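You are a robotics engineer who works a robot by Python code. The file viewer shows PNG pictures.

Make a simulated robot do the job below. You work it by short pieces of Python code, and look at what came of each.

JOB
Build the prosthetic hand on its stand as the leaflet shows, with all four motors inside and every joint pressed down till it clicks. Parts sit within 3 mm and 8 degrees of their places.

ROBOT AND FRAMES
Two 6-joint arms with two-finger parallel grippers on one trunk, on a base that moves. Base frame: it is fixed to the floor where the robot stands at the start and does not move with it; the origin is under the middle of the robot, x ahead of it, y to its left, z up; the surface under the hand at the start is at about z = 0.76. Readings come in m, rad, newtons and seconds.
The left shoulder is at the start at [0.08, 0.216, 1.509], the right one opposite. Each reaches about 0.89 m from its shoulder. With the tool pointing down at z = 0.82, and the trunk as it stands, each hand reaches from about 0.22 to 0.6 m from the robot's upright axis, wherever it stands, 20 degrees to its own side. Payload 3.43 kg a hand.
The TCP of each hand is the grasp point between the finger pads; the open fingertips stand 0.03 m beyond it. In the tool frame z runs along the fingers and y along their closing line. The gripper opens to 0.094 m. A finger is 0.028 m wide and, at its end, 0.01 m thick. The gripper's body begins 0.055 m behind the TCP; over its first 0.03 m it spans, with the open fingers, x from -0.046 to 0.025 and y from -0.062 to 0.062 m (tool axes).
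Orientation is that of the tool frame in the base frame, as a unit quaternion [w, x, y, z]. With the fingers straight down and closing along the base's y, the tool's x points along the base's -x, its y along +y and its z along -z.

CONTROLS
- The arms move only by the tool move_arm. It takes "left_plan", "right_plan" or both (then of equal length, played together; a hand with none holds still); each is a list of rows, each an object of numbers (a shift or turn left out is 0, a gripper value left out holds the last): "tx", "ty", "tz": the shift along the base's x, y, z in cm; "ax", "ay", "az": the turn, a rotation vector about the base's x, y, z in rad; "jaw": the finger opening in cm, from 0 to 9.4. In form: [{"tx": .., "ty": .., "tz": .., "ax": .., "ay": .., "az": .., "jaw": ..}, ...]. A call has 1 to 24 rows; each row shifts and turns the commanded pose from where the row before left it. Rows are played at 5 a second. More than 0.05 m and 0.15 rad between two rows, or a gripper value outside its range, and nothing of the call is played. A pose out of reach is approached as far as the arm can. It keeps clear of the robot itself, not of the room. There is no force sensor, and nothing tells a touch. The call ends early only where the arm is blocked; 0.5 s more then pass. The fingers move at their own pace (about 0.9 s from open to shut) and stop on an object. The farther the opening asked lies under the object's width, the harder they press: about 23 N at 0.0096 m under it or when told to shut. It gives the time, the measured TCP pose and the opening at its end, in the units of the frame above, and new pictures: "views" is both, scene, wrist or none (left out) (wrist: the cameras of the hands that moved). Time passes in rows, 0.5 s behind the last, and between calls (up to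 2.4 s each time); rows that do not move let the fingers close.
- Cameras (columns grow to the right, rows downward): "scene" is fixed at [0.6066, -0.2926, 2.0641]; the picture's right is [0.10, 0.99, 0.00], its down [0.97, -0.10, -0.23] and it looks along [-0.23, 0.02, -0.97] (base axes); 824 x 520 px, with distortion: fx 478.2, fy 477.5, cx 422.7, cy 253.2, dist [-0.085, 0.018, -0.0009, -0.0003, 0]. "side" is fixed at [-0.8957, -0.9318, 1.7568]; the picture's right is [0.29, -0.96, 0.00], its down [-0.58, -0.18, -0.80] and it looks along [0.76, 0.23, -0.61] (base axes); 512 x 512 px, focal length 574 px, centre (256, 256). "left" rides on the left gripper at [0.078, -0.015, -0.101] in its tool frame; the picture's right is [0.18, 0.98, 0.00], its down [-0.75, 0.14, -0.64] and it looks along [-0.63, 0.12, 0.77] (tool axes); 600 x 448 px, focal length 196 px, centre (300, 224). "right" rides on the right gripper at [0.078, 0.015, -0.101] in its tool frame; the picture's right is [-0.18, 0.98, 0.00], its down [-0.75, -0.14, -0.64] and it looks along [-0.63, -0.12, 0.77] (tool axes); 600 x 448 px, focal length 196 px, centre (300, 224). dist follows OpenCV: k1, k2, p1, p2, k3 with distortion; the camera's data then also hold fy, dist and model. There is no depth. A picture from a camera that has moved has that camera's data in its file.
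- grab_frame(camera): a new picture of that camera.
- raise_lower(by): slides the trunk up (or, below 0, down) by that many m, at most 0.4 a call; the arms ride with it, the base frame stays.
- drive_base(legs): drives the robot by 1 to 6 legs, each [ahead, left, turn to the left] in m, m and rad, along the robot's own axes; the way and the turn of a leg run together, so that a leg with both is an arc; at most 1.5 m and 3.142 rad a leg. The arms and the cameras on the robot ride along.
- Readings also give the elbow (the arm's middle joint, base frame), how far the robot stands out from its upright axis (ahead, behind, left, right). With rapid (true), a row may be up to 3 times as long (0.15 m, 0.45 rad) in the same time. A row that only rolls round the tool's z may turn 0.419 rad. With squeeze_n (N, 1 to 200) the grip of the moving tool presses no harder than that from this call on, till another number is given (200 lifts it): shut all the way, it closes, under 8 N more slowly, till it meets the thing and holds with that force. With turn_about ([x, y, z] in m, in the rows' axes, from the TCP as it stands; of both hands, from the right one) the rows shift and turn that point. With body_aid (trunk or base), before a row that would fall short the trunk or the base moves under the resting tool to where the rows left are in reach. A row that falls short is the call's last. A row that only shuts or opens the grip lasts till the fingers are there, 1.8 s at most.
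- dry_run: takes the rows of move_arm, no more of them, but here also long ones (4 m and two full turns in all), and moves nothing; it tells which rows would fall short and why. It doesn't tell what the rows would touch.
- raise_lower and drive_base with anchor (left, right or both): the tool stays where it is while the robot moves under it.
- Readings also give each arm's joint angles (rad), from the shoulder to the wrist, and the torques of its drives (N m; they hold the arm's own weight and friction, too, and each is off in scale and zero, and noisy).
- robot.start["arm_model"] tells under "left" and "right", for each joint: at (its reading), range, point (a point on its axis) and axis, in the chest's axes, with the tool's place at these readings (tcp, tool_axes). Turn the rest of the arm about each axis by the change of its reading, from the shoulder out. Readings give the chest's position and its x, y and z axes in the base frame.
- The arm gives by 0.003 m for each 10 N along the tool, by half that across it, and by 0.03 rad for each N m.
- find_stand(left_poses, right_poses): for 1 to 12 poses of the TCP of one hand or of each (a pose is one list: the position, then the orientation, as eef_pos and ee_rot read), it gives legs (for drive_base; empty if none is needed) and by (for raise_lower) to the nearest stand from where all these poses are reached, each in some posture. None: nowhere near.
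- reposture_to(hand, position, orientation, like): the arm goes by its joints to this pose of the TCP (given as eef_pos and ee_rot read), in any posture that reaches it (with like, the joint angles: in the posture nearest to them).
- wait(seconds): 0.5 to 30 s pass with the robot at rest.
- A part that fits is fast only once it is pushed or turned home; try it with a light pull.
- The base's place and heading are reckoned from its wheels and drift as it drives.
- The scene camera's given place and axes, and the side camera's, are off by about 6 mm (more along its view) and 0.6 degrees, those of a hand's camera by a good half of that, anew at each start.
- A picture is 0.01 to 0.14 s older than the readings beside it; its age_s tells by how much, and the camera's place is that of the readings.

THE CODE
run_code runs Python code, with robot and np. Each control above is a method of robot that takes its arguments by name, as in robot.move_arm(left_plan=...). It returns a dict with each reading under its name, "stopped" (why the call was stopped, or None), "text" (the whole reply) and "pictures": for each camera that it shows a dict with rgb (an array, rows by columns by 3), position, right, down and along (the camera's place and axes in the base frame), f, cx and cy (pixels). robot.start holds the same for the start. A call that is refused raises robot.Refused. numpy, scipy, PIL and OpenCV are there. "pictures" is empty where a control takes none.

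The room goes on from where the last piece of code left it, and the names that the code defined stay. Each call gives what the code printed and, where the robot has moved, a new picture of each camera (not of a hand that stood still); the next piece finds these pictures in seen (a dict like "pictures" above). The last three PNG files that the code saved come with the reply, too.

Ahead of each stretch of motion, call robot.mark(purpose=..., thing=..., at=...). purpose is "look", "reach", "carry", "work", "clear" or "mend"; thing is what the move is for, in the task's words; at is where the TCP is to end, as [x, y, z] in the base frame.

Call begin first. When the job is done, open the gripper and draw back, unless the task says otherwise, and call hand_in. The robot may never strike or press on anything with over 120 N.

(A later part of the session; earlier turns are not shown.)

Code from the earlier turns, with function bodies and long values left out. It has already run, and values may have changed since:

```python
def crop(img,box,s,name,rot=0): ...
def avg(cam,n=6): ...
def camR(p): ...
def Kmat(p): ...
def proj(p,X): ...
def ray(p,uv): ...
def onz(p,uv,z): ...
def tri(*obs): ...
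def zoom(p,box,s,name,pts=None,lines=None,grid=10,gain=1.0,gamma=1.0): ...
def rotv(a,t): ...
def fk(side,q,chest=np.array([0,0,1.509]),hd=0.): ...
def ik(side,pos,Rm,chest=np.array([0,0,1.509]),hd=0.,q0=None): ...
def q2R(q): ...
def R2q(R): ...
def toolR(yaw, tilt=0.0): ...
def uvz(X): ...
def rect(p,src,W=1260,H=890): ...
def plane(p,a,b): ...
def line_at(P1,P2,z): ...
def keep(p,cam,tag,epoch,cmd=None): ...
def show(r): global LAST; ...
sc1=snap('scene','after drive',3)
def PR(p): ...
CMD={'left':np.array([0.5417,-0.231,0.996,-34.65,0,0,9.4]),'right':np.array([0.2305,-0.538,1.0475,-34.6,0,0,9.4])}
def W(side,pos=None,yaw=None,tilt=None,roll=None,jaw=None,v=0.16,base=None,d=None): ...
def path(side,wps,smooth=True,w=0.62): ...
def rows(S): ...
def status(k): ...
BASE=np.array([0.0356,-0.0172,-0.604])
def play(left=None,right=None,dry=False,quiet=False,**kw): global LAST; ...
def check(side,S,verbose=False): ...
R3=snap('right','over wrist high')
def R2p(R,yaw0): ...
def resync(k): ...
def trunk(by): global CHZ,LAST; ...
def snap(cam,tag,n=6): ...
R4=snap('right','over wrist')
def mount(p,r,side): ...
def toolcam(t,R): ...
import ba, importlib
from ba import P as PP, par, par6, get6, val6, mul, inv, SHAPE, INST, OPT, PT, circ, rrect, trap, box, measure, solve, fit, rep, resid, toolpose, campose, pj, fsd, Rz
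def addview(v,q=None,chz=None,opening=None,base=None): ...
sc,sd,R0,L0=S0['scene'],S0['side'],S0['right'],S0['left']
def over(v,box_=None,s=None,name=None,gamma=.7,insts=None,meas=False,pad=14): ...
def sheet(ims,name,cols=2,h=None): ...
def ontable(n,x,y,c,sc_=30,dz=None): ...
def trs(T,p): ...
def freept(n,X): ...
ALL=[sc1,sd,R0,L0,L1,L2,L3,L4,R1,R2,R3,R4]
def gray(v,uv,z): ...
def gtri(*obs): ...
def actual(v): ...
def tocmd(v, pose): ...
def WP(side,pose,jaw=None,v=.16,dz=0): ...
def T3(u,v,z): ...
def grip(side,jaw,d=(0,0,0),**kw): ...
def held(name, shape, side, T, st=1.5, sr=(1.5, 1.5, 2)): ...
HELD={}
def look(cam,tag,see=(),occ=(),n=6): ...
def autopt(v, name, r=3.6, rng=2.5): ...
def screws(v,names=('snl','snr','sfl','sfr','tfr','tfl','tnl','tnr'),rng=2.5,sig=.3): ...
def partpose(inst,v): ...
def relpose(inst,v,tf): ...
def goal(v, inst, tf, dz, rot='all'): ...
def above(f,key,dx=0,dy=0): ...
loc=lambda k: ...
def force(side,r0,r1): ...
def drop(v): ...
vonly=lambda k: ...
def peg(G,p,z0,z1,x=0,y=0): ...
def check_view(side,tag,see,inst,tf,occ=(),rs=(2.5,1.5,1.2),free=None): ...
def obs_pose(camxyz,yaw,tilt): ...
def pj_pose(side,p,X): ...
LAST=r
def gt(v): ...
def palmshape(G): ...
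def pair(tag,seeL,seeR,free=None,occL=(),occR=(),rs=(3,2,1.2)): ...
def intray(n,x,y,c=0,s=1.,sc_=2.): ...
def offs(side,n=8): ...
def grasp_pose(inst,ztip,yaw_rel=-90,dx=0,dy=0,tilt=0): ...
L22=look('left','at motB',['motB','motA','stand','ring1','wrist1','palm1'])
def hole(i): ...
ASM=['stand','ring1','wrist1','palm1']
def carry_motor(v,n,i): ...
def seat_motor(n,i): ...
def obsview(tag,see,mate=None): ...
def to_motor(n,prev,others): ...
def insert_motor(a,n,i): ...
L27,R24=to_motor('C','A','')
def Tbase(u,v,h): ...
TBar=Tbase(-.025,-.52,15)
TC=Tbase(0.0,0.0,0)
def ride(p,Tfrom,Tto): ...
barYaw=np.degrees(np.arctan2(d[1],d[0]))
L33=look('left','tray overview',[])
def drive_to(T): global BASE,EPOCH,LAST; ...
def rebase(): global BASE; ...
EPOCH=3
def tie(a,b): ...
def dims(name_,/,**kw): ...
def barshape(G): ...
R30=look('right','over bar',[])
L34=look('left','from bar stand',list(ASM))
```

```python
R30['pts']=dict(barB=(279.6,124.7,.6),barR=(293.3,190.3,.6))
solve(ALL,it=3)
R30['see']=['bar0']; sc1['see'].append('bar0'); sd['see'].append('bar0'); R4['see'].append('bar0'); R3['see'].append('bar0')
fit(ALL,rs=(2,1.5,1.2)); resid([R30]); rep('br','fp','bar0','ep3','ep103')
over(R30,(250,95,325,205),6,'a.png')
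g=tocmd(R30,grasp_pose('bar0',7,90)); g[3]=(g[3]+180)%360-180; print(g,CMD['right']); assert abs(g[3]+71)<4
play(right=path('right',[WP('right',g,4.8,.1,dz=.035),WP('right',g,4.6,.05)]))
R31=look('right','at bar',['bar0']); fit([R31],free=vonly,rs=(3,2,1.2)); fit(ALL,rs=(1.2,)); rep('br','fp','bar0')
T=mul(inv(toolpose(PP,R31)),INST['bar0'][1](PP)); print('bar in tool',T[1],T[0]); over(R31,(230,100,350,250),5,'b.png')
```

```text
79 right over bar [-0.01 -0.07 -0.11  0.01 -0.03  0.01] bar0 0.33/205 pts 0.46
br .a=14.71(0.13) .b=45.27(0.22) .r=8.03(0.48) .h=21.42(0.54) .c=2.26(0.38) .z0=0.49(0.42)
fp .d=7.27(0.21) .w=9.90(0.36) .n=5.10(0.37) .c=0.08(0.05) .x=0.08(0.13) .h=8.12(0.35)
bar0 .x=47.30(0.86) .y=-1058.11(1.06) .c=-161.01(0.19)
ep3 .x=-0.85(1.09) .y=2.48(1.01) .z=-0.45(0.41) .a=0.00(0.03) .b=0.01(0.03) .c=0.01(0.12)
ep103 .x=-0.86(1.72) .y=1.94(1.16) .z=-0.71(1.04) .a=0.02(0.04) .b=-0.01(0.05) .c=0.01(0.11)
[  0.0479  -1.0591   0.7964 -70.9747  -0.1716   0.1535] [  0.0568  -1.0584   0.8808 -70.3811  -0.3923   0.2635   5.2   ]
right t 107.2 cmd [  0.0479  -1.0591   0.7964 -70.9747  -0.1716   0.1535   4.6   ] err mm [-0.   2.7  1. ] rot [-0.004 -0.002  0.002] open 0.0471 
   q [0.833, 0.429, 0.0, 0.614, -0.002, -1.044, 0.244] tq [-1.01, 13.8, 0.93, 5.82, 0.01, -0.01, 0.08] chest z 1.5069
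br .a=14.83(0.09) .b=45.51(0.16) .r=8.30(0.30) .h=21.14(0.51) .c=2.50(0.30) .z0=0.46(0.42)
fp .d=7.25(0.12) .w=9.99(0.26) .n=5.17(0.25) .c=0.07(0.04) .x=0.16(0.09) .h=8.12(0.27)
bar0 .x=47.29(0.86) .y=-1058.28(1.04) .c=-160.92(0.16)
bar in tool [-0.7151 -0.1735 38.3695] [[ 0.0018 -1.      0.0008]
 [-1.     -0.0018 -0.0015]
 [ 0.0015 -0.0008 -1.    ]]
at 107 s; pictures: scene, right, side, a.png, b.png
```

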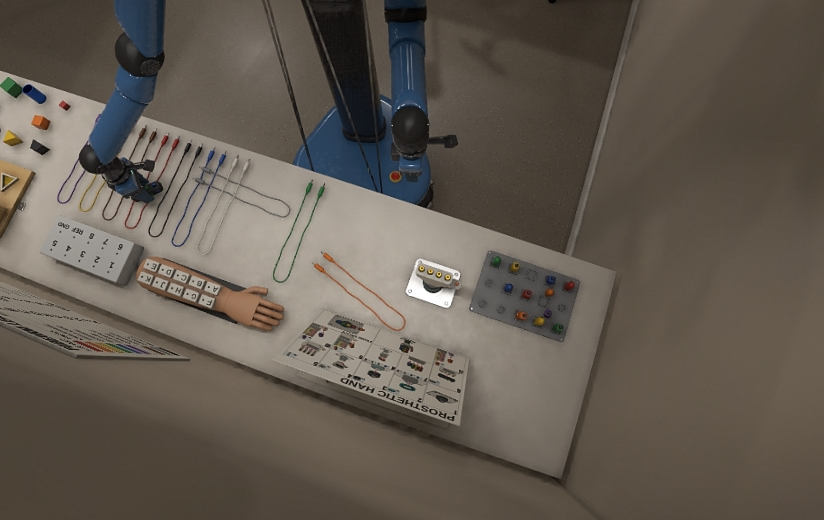

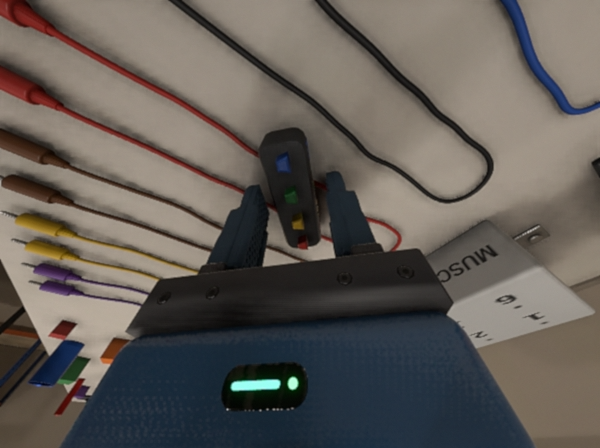

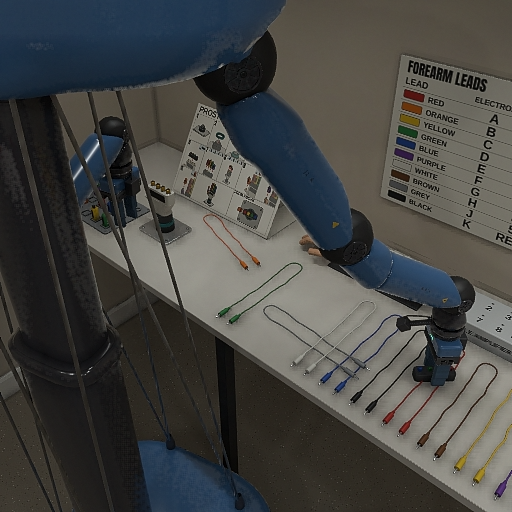

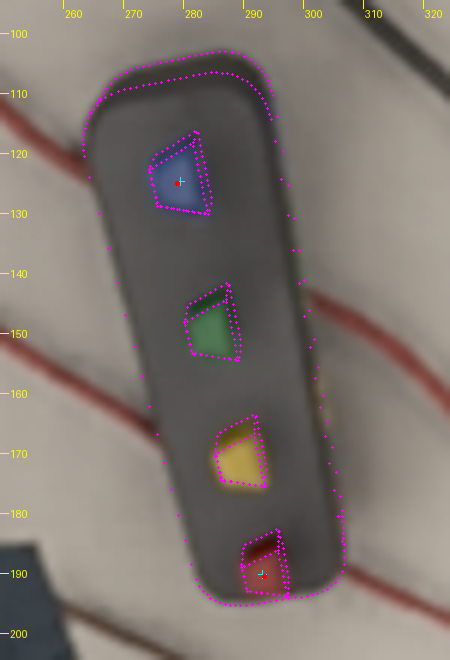

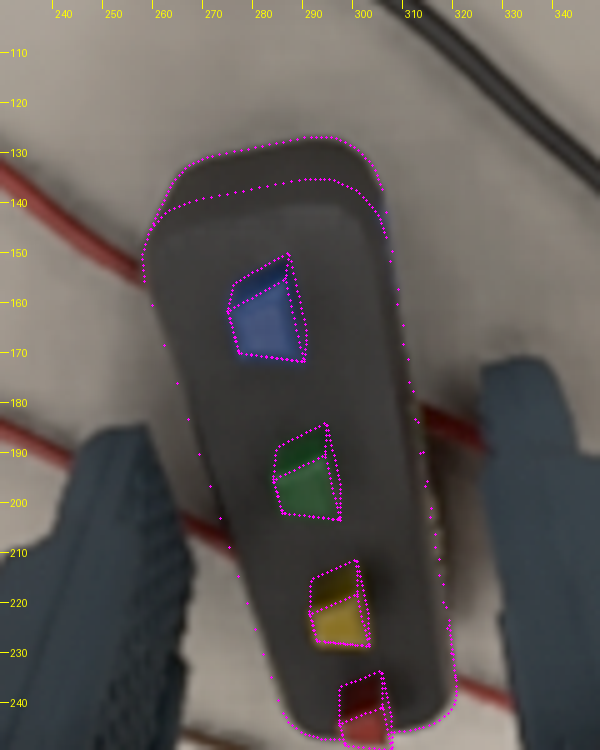

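```python
OPT['bar'][0]={}
grip('right',0); assert .026<LAST['right_opening']<.034
held('barH','bar','right',(T[0],T[1]*[1,0,1]),st=(.7,.7,.7),sr=(.7,.7,1))
robot.mark(purpose='carry',thing='knuckle bar',at=[0.3925,-0.2425,0.942])
play(right=path('right',[W('right',d=[0,0,.06],v=.08)]))
R32=look('right','bar lifted',['barH']); fit([R32],free=lambda k:k.startswith('barH'),rs=(2,1.2)); rep('barH')
```

```text
right t 108.2 cmd [  0.0479  -1.0591   0.7964 -70.9747  -0.1716   0.1535   0.    ] err mm [0.3 2.9 0.8] rot [-0.004 -0.002  0.002] open 0.03 
   q [0.831, 0.431, 0.0, 0.609, -0.003, -1.038, 0.246] tq [-0.46, 13.44, 1.1, 5.7, 0.03, 0.05, 0.01] chest z 1.5069
right t 109.6 cmd [  0.0479  -1.0591   0.8564 -70.9747  -0.1716   0.1535   0.    ] err mm [-0.4  2.8  0.5] rot [-0.004 -0.002  0.002] open 0.03 
   q [0.831, 0.291, 0.0, 1.049, -0.002, -1.339, 0.244] tq [-0.58, 13.13, 0.82, 6.04, 0.0, 0.11, 0.0] chest z 1.5069
barH .x=0.03(0.12) .y=0.26(0.13) .z=-0.39(0.18) .a=-0.27(0.18) .b=0.11(0.29) .c=0.14(0.12)
at 110 s; pictures: scene, right, side
```

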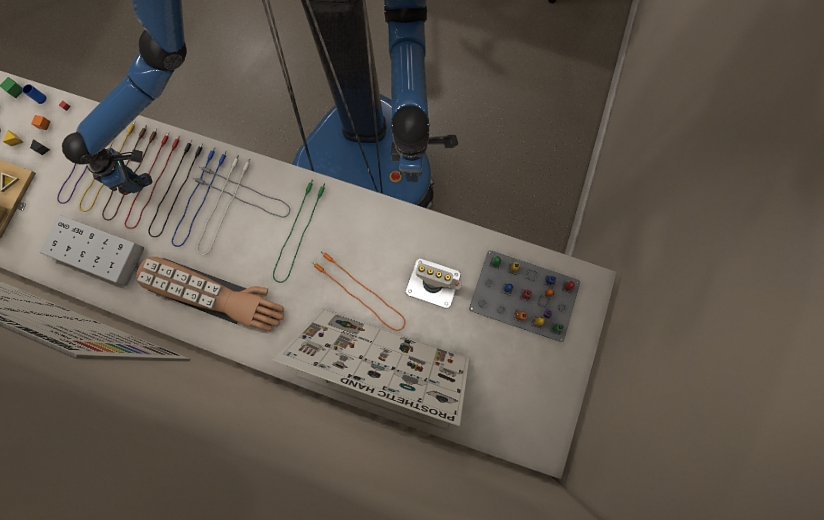

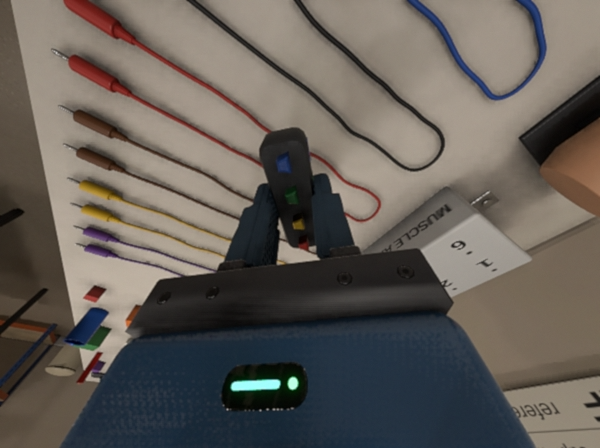

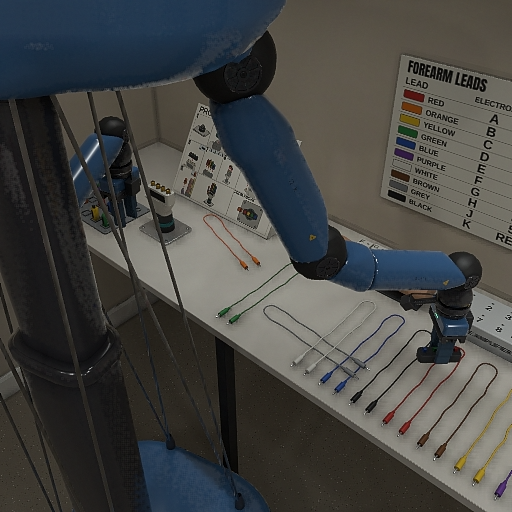

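```python
drive_to(TC); rebase(); EPOCH=4
par6('ep4',(6,6,.5),(.03,.03,.7)); par6('ep104',(6,6,1.5),(.05,.05,.7)); ba.EXTRA['t4']=tie(4,104)
L35=look('left','over blue prox',[]); screws(L35,rng=7); print(L35['pts'])
over(L35,(170,0,420,260),4,'a.png',insts=['stand'])
```

```text
leg [0.092  0.5159] -0.27316737494658755
t 112.9 stopped None base [0.005, 0.0066, -0.419] chest [-0.0004, 0.0031, 1.5086]
left [0.416, 0.0874, 0.9903] [-0.003, 0.838, 0.546, 0.001] open 0.0358 q [0.112, -0.232, 0.0, 2.072, -0.003, -1.843, -1.677]
right [0.1234, -0.6435, 0.8563] [0.0, 0.68, 0.734, 0.0] open 0.03 q [0.831, 0.291, 0.0, 1.045, -0.002, -1.337, 0.244]
left t 112.9 cmd [   0.4186    0.0891    0.99   -113.6557    0.        0.        3.6   ] err mm [-2.6 -1.7  0.3] rot [ 0.006  0.002 -0.003] open 0.0358 
   q [0.112, -0.232, 0.0, 2.072, -0.003, -1.843, -1.677] tq [0.25, 3.03, -0.14, 5.91, -0.24, 0.08, 0.17] chest z 1.5086
right t 112.9 cmd [  0.1257  -0.6427   0.8564 -85.8817  -0.1716   0.1535   0.    ] err mm [-2.3 -0.8 -0.1] rot [-0.003 -0.003  0.004] open 0.03 
   q [0.831, 0.291, 0.0, 1.045, -0.002, -1.337, 0.244] tq [-0.51, 13.2, 0.8, 6.38, 0.1, 0.13, -0.06] chest z 1.5086
[]
left t 112.9 cmd [   0.416     0.087     0.99   -113.7044    0.        0.        3.6   ] err mm [-0.   0.4  0.3] rot [ 0.006  0.002 -0.002] open 0.0358 
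   q [0.112, -0.232, 0.0, 2.072, -0.003, -1.843, -1.677] tq [0.25, 3.03, -0.14, 5.91, -0.24, 0.08, 0.17] chest z 1.5086
right t 112.9 cmd [  0.1224  -0.6446   0.8564 -85.9305  -0.1716   0.1535   0.    ] err mm [ 1.   1.1 -0.1] rot [-0.003 -0.003  0.005] open 0.03 
   q [0.831, 0.291, 0.0, 1.045, -0.002, -1.337, 0.244] tq [-0.51, 13.2, 0.8, 6.38, 0.1, 0.13, -0.06] chest z 1.5086
{'tfl': (np.float64(415.0211384843768), np.float64(94.73204834747855), 0.48), 'tnl': (np.float64(298.2868356759495), np.float64(64.79545293032177), 0.48), 'tnr': (np.float64(271.55792801781274), np.float64(219.46981285864487), 0.48)}
at 113 s; pictures: scene, right, left, side, a.png
```

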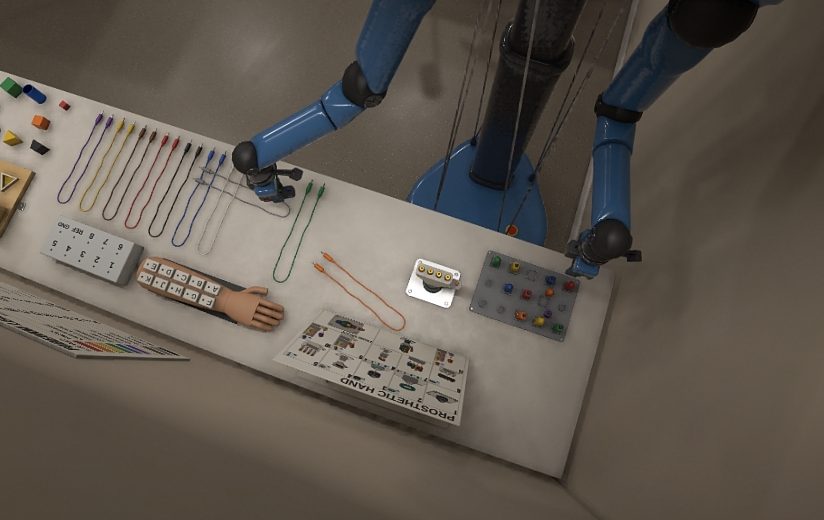

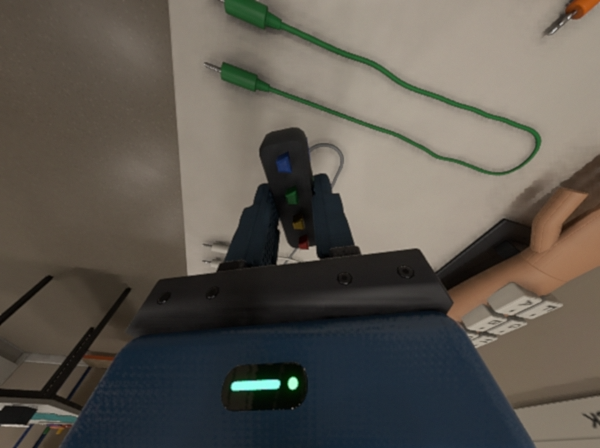

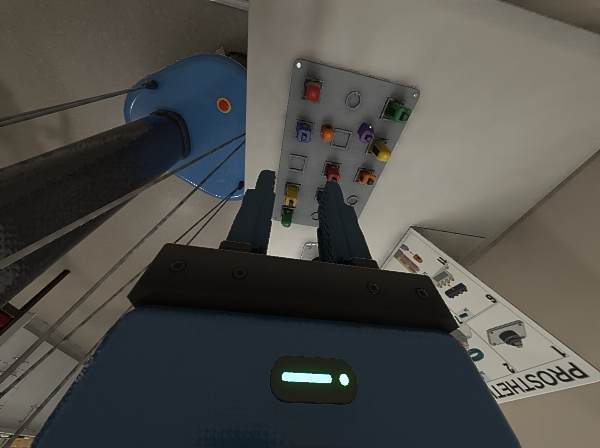

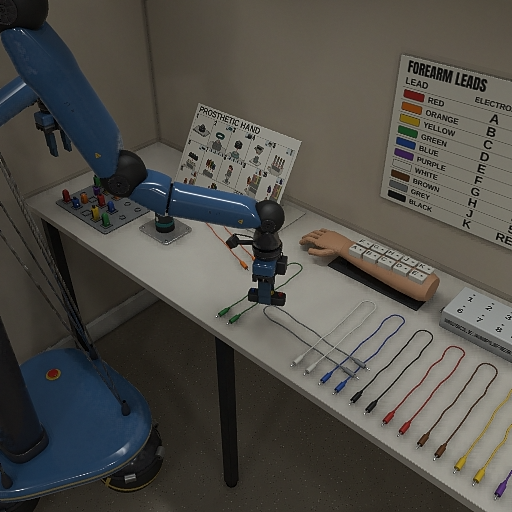

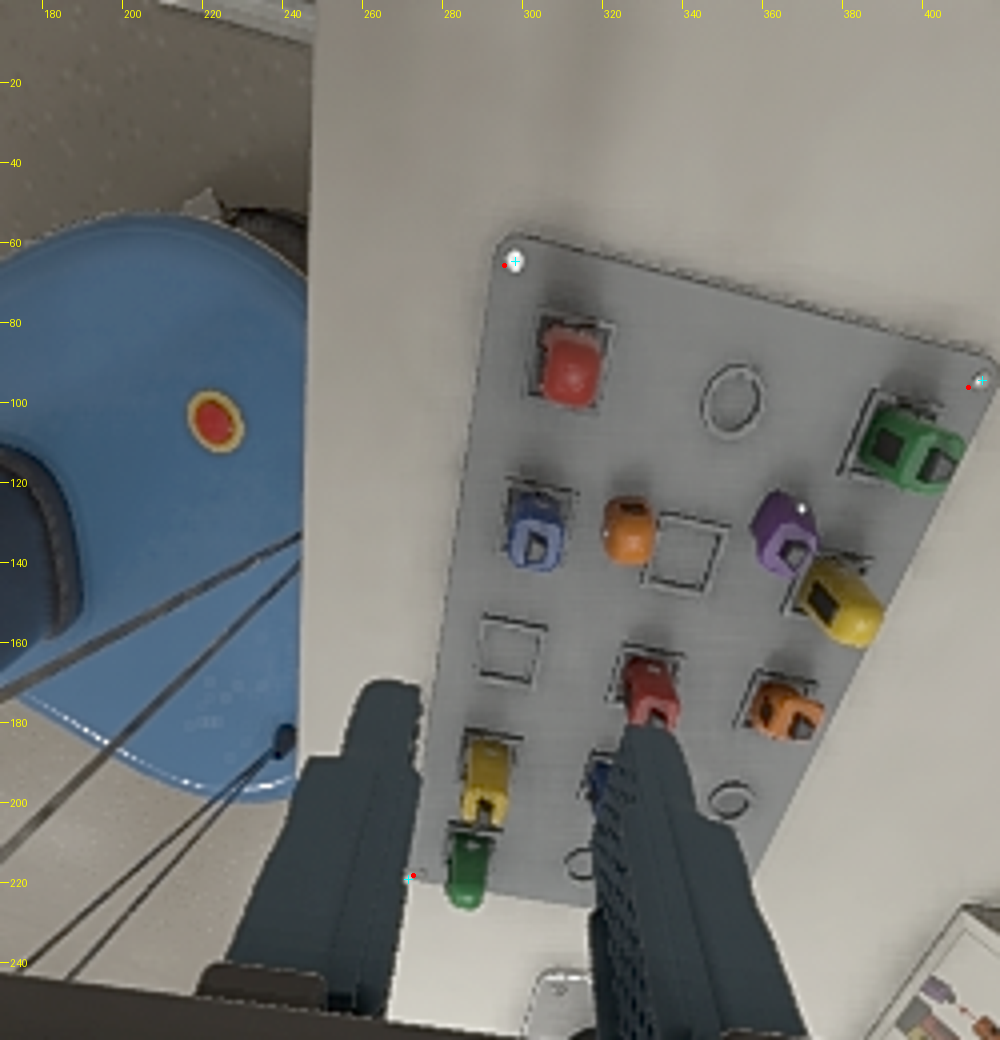

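```python
L35['pts'].pop('tnr'); solve([L35],free=lambda k:k.startswith('ep4') or k.startswith('ep104')); rep('ep4','ep104')
barSeat=above(lambda G:INST['palm1'][1](G),'pm.h')
def world2cmd(pose,ep):
    E=get6(PP,'ep%d'%ep); R,t=mul(inv(E),(PR(pose),np.array(pose[:3])*1000)); return np.r_[t/1000,R2p(R,pose[3])]
def part_goal(inst,tf,dz,yaw0):
    Tg=tf(PP); R,t=mul((Tg[0],Tg[1]+[0,0,dz]),inv(HELD[inst](PP))); return np.r_[t/1000,R2p(R,yaw0)]
hv=world2cmd(part_goal('barH',barSeat,24,65),104); print(hv)
play(right=path('right',[W('right',T3(.43,-.25,.975),yaw=25,v=.2),WP('right',hv,v=.16,dz=.012),WP('right',hv,v=.04)]))
R33=look('right','bar over motors',['barH']+ASM); screws(R33,rng=5)
fit([R33],free=lambda k:k[0]=='v' or k.startswith('ep104'),rs=(4,3,2,1.2)); R33['pts']={}; screws(R33,rng=2); fit(ALL,rs=(1.2,)); resid([R33]); rep('ep104','barH','br'); relpose('barH',R33,barSeat)
over(R33,(215,60,365,255),4.5,'a.png')
```

```text
ep4 .x=-4.40(0.68) .y=0.92(1.81) .z=-0.07(0.48) .a=-0.00(0.03) .b=-0.00(0.03) .c=-0.19(0.20)
ep104 .x=-4.14(1.59) .y=0.87(2.24) .z=0.00(0.00) .a=0.00(0.00) .b=0.00(0.00) .c=-0.18(0.22)
[ 0.3974 -0.2426  0.9641 65.9649  0.2369  0.3432]
right t 118.6 cmd [ 0.3974 -0.2426  0.9641 65.9649  0.2369  0.3432  0.    ] err mm [0.3 1.6 1.1] rot [0.005 0.002 0.008] open 0.03 
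   q [-0.375, 0.152, 0.0, 1.581, 0.007, -1.728, -1.204] tq [-0.35, 10.62, 0.83, 7.45, -0.01, 0.13, 0.03] chest z 1.5072
84 right bar over motors [ 0.14  0.01 -0.02 -0.09  0.08 -0.03] barH 0.26/236 stand 0.31/41 ring1 0.38/24 wrist1 0.44/23 palm1 0.46/33 pts 0.73
ep104 .x=-2.73(0.97) .y=0.59(1.31) .z=-0.12(0.90) .a=-0.02(0.04) .b=0.03(0.04) .c=-0.14(0.14)
barH .x=-0.19(0.28) .y=0.30(0.16) .z=-0.08(0.47) .a=-0.17(0.17) .b=0.02(0.26) .c=0.25(0.11)
br .a=14.78(0.07) .b=45.68(0.13) .r=8.24(0.20) .h=20.69(0.41) .c=2.01(0.09) .z0=0.49(0.39)
rel barH pos [ 0.86 -0.1  24.15] rot [0.18 0.17 0.63] sd [0.22 0.28 0.86 0.2  0.28 0.17]
at 119 s; pictures: scene, right, side, a.png
```

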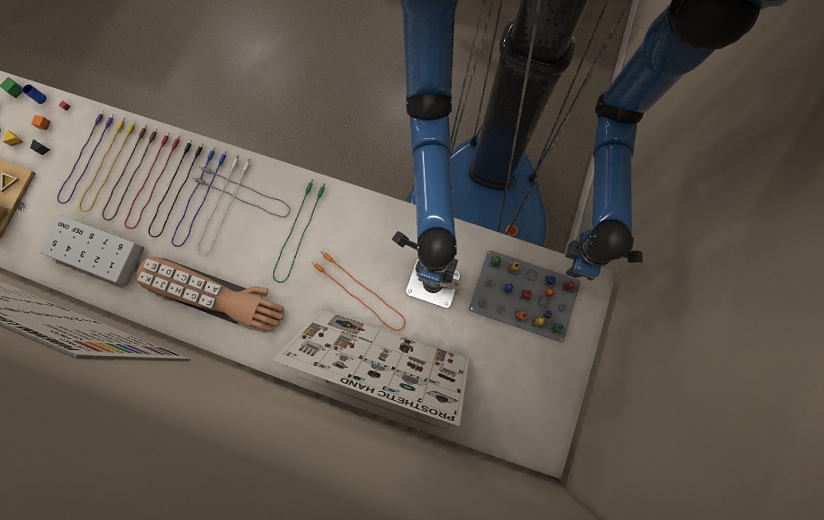

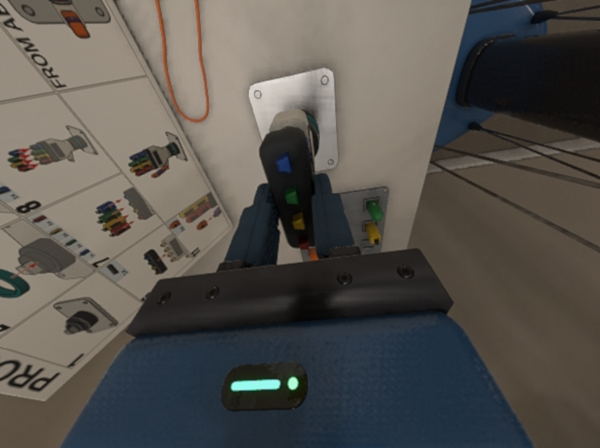

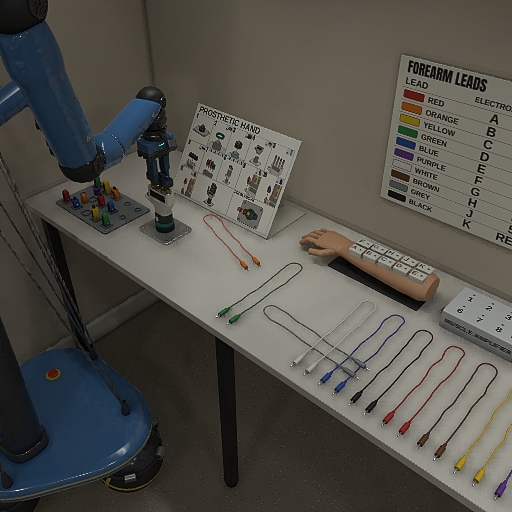

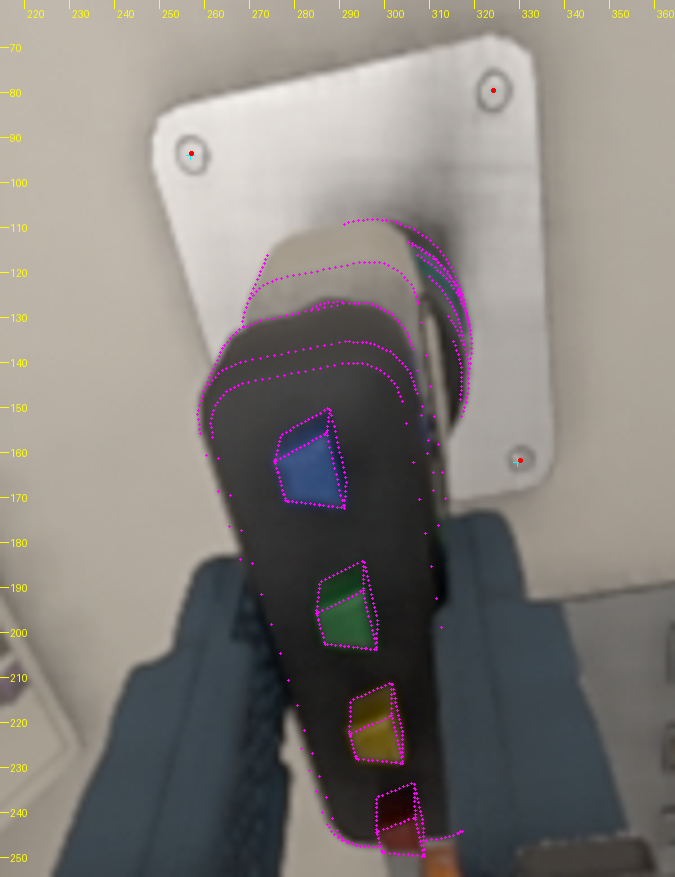

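```python
play(right=path('right',[WP('right',goal(R33,'barH',barSeat,15.5,'yaw'),v=.02)])); r0=LAST
R34,y=check_view('right','bar near',['barH']+ASM,'barH',barSeat)
assert np.hypot(*y[:2])<1.5
robot.mark(purpose='work',thing='knuckle bar: press onto the palm',at=list(goal(R34,'barH',barSeat,0)[:3]))
play(right=path('right',[WP('right',goal(R34,'barH',barSeat,13,'yaw'),v=.012),WP('right',goal(R34,'barH',barSeat,9,'yaw'),v=.015)]),quiet=True); F=force('right',r0,LAST)
assert F[2]>-6
play(right=path('right',[WP('right',goal(R34,'barH',barSeat,-4.5,'yaw'),v=.015)])); F=force('right',r0,LAST)
R35,y=check_view('right','bar pressed',['barH']+ASM,'barH',barSeat,rs=(3,2,1.2)); R35['loaded']=True
over(R35,(235,80,345,200),5,'a.png')
```

```text
right t 119.8 cmd [ 0.3967 -0.2421  0.9555 65.3384  0.2369  0.3432  0.    ] err mm [ 2.6  1.6 -0.8] rot [0.004 0.003 0.01 ] open 0.03 
   q [-0.379, 0.154, 0.0, 1.55, 0.007, -1.698, -1.19] tq [-0.63, 11.56, 0.8, 6.93, -0.08, 0.11, 0.01] chest z 1.5072
85 right bar near [-0.25 -0.08 -0.26  0.03  0.18  0.  ] barH 0.30/241 stand 0.33/40 ring1 0.34/21 wrist1 0.37/25 palm1 0.50/53 pts 0.98
rel barH pos [ 0.97  1.7  14.83] rot [0.28 0.25 0.07] sd [0.13 0.16 0.46 0.07 0.07 0.09]
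Traceback (most recent call last):
  File "code64", line 4, in <module>
    assert np.hypot(*y[:2])<1.5
           ^^^^^^^^^^^^^^^^^^^^
AssertionError
at 120 s; pictures: scene, right, side
```

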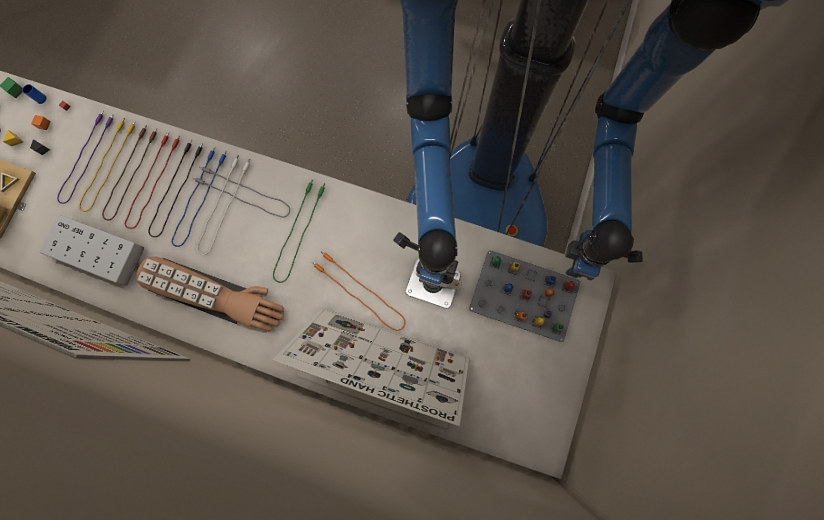

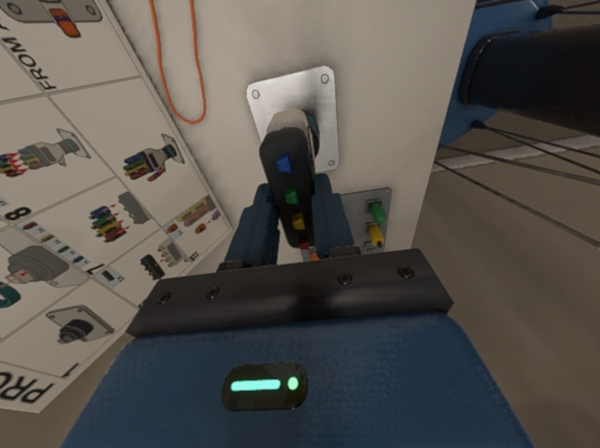

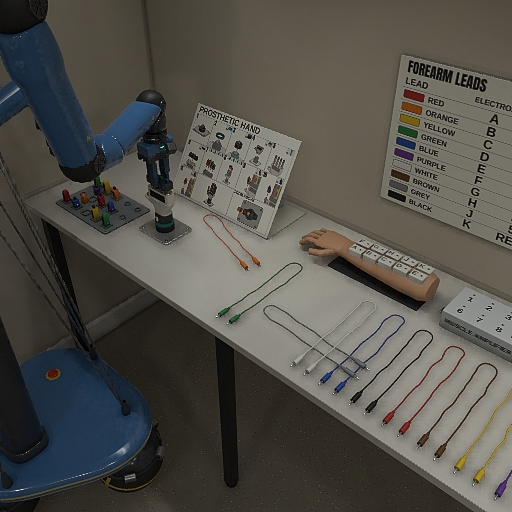

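```python
def goal2(vs,ws,inst,tf,dz,rot='yaw'):
    return np.average([goal(v,inst,tf,dz,rot) for v in vs],0,ws)
play(right=path('right',[WP('right',goal2([R33,R34],[.25,.75],'barH',barSeat,13.6),v=.01)]),quiet=True); r0=LAST
R35,y=check_view('right','bar near',['barH']+ASM,'barH',barSeat)
assert np.hypot(*y[:2])<1.3
robot.mark(purpose='work',thing='knuckle bar: press onto the palm',at=list(goal(R35,'barH',barSeat,0)[:3]))
G_=lambda dz:goal2([R33,R34,R35],[.15,.3,.55],'barH',barSeat,dz)
play(right=path('right',[WP('right',G_(8),v=.015)]),quiet=True); F=force('right',r0,LAST)
assert F[2]>-6
play(right=path('right',[WP('right',G_(-4.8),v=.015)])); F=force('right',r0,LAST)
R36,y=check_view('right','bar pressed',['barH']+ASM,'barH',barSeat,rs=(3,2,1.2)); R36['loaded']=True
over(R36,(235,80,345,200),5,'a.png')
```

```text
86 right bar near [-0.17 -0.1   0.4   0.01  0.08 -0.09] barH 0.29/236 stand 0.36/43 ring1 0.39/27 wrist1 0.51/26 palm1 0.52/54 pts 0.63
rel barH pos [ 0.48  1.46 15.31] rot [ 0.3   0.16 -0.49] sd [0.13 0.16 0.46 0.07 0.07 0.09]
Traceback (most recent call last):
  File "code65", line 6, in <module>
    assert np.hypot(*y[:2])<1.3
           ^^^^^^^^^^^^^^^^^^^^
AssertionError
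at 121 s; pictures: scene, side
```

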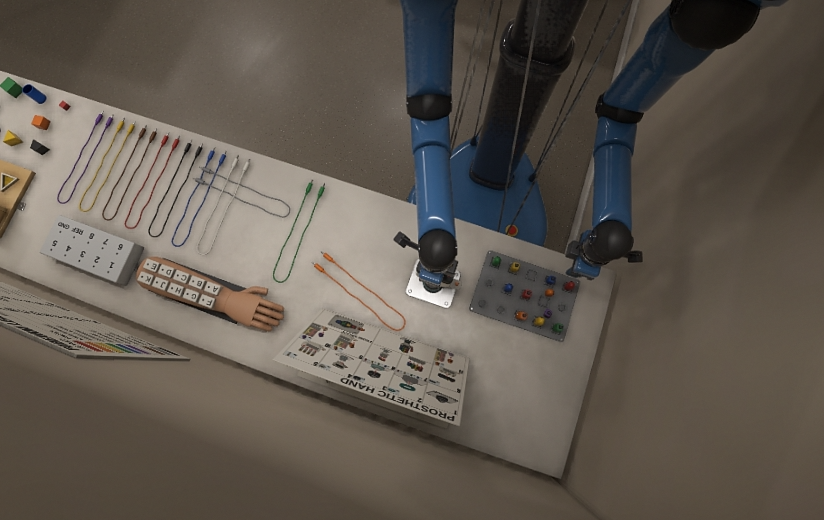

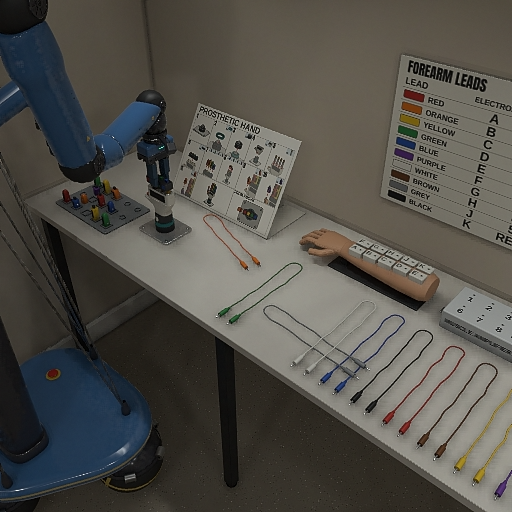

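```python
robot.mark(purpose='work',thing='knuckle bar: press onto the palm',at=list(goal(R35,'barH',barSeat,0)[:3]))
G_=lambda dz:goal2([R34,R35],[.2,.8],'barH',barSeat,dz)
play(right=path('right',[WP('right',G_(13),v=.01),WP('right',G_(8),v=.015)]),quiet=True); F=force('right',r0,LAST)
assert F[2]>-6
play(right=path('right',[WP('right',G_(-4.5),v=.015)])); F=force('right',r0,LAST)
R36,y=check_view('right','bar pressed',['barH']+ASM,'barH',barSeat,rs=(3,2,1.2)); R36['loaded']=True
over(R36,(235,80,345,200),5,'a.png')
```

```text
force by hand N [0.5 0.2 0.2] fk-cmd mm [ 0.6 -0.1  0.9] dtq [ 0.02 -0.17  0.44  0.06  0.14 -0.03]
right t 123.0 cmd [ 0.3946 -0.244   0.9347 65.6709  0.2369  0.3432  0.    ] err mm [3.3 3.3 6.1] rot [0.003 0.005 0.004] open 0.03 
   q [-0.377, 0.155, 0.0, 1.501, 0.003, -1.653, -1.194] tq [-0.96, 7.82, 1.09, 3.27, 0.17, 0.62, 0.12] chest z 1.5075
force by hand N [  3.3   1.4 -13.5] fk-cmd mm [2.1 0.3 5.9] dtq [-0.83 -3.42 -3.8   0.28  0.62  0.1 ]
87 right bar pressed [-0.75  0.22  0.04  0.05  0.15 -0.07] barH 0.28/238 stand 0.27/57 ring1 0.36/27 wrist1 0.51/28 palm1 0.25/52 pts 0.93
rel barH pos [ 0.58 -0.06 -0.13] rot [0.03 0.32 0.07] sd [0.11 0.13 0.46 0.06 0.07 0.09]
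at 123 s; pictures: scene, right, side, a.png
```

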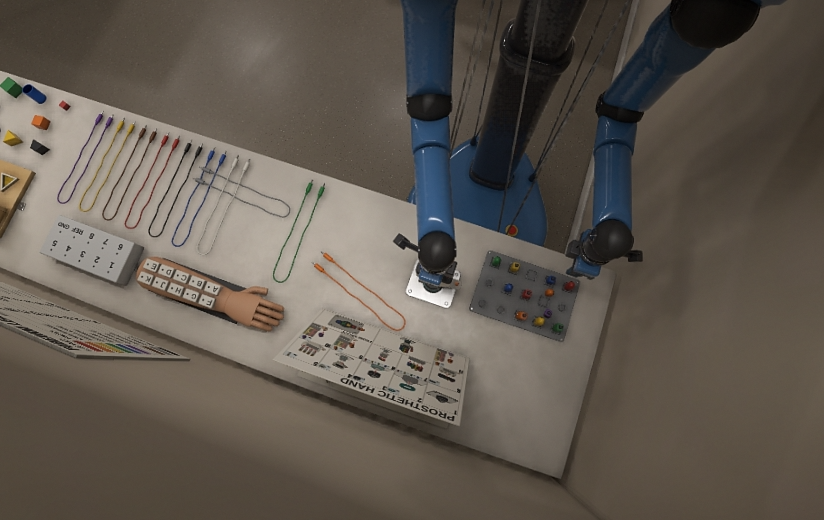

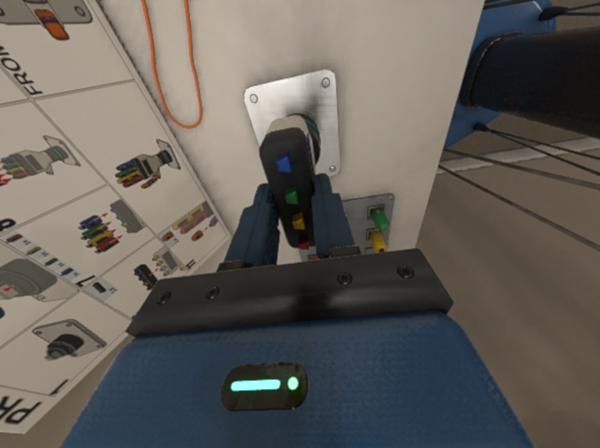

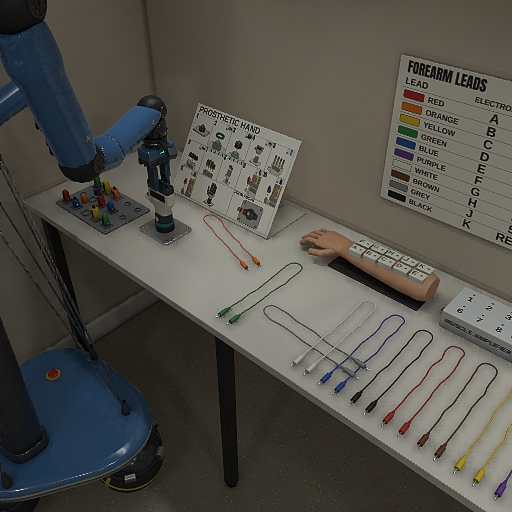

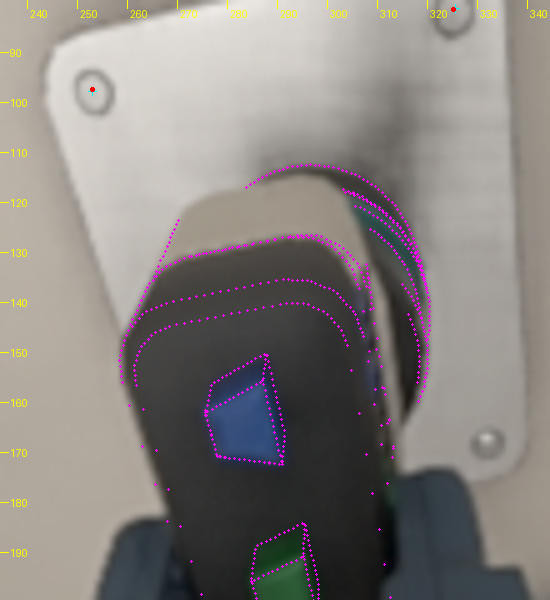

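```python
robot.mark(purpose='work',thing='knuckle bar: light pull test',at=list(CMD['right'][:3]+[0,0,.006]))
play(right=path('right',[W('right',d=[0.001,0.0003,.0097],v=.02)]),quiet=True); F=force('right',r0,LAST)
a,y=check_view('right','bar pull',['barH']+ASM,'barH',barSeat,rs=(3,2,1.2)); drop(a)
# finger pieces
dims('fs',a=(10,1),b=(9,1),r=(4,1),a1=(9.5,1),b1=(8.5,1),c=(1.5,.7),pw=(5,1),p0=(8,3),pt=(.2,.2))
H0=dict(Bp=27,Gp=33,Yp=36,Rp=33,Bt=30,Gt=36,Yt=40,Rt=36,Ob=31,Pu=24,Ot=28)
for k,h in H0.items(): par('h.'+k,h,3,True)
def proxshape(k,off=None,p='fs'):
    def f(G):
        h=G['h.'+k]; a,b,r,a1,b1,c=[G[p+'.'+q] for q in ('a','b','r','a1','b1','c')]; y=0 if off is None else G[off]
        return [[rrect(a,b,r,.3),rrect(a1,b1,r,h-c,0,y*(h-c)/h),rrect(a1-c,b1-c,max(r-c*.6,.5),h,0,y)],peg(G,'fp.',h+.01,h+G['fp.h'],0,y)]
    return f
dims('ft',k1=(9,2),k2=(3.5,1),s1=(.97,.05),s2=(.78,.1),s3=(.35,.12))
def tipshape(k,p='fs',t='ft'):
    def f(G):
        h=G['h.'+k]; a,b,r=[G[p+'.'+q] for q in ('a','b','r')]; s1,s2,s3=[G[t+'.s%d'%i] for i in (1,2,3)]
        return [[rrect(a,b,r,.3),rrect(a*s1,b*s1,r*1.1,h-G[t+'.k1']),rrect(a*s2,b*s2,min(r*1.2,b*s2*.95),h-G[t+'.k2']),rrect(a*s3,b*s3,b*s3*.9,h)]]
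    return f
LOC=dict(Bp=(-60,52.7),Gp=(60,105.4),Yp=(-60,-52.7),Rp=(0,0),Bt=(0,-52.7),Gt=(-60,-105.4),Yt=(60,52.7),Rt=(-60,105.4),Ob=(60,0))
par('ob.y',7,1.5,True)
for k in H0:
    if k[1]=='p' or k in('Ob','Pu'): SHAPE[k]=proxshape(k,'ob.y' if k=='Ob' else None); OPT[k]={1:dict(sil=(1,))}
    else: SHAPE[k]=tipshape(k); OPT[k]={0:dict(sil=(1,2,3))}
for k,(x,y) in LOC.items(): INST[k+'0']=(k,intray(k+'0',x,y,0,.8,1.5))
sheet([over(L22,(45,0,365,180),4.5,insts=['Yp0','Bt0','Gt0','Ob0']),over(L27,(95,0,375,235),3.6,insts=['Yp0','Bt0','Gt0','Ob0','Rp0','Yt0'])],'a.png',1)
```

```text
force by hand N [ 0.5 -0.2 13. ] fk-cmd mm [-1.1  0.5 -2.7] dtq [ 0.55  5.06  4.59  0.03  0.16 -0.05]
88 right bar pull [ 1.06 -0.67 -0.35  0.03  0.01 -0.04] barH 0.28/244 stand 0.26/58 ring1 0.31/27 wrist1 0.44/27 palm1 0.35/36 pts 0.73
rel barH pos [ 0.47 -0.47  0.63] rot [0.14 0.32 0.11] sd [0.11 0.18 0.48 0.08 0.07 0.09]
at 124 s; pictures: scene, side, a.png
```

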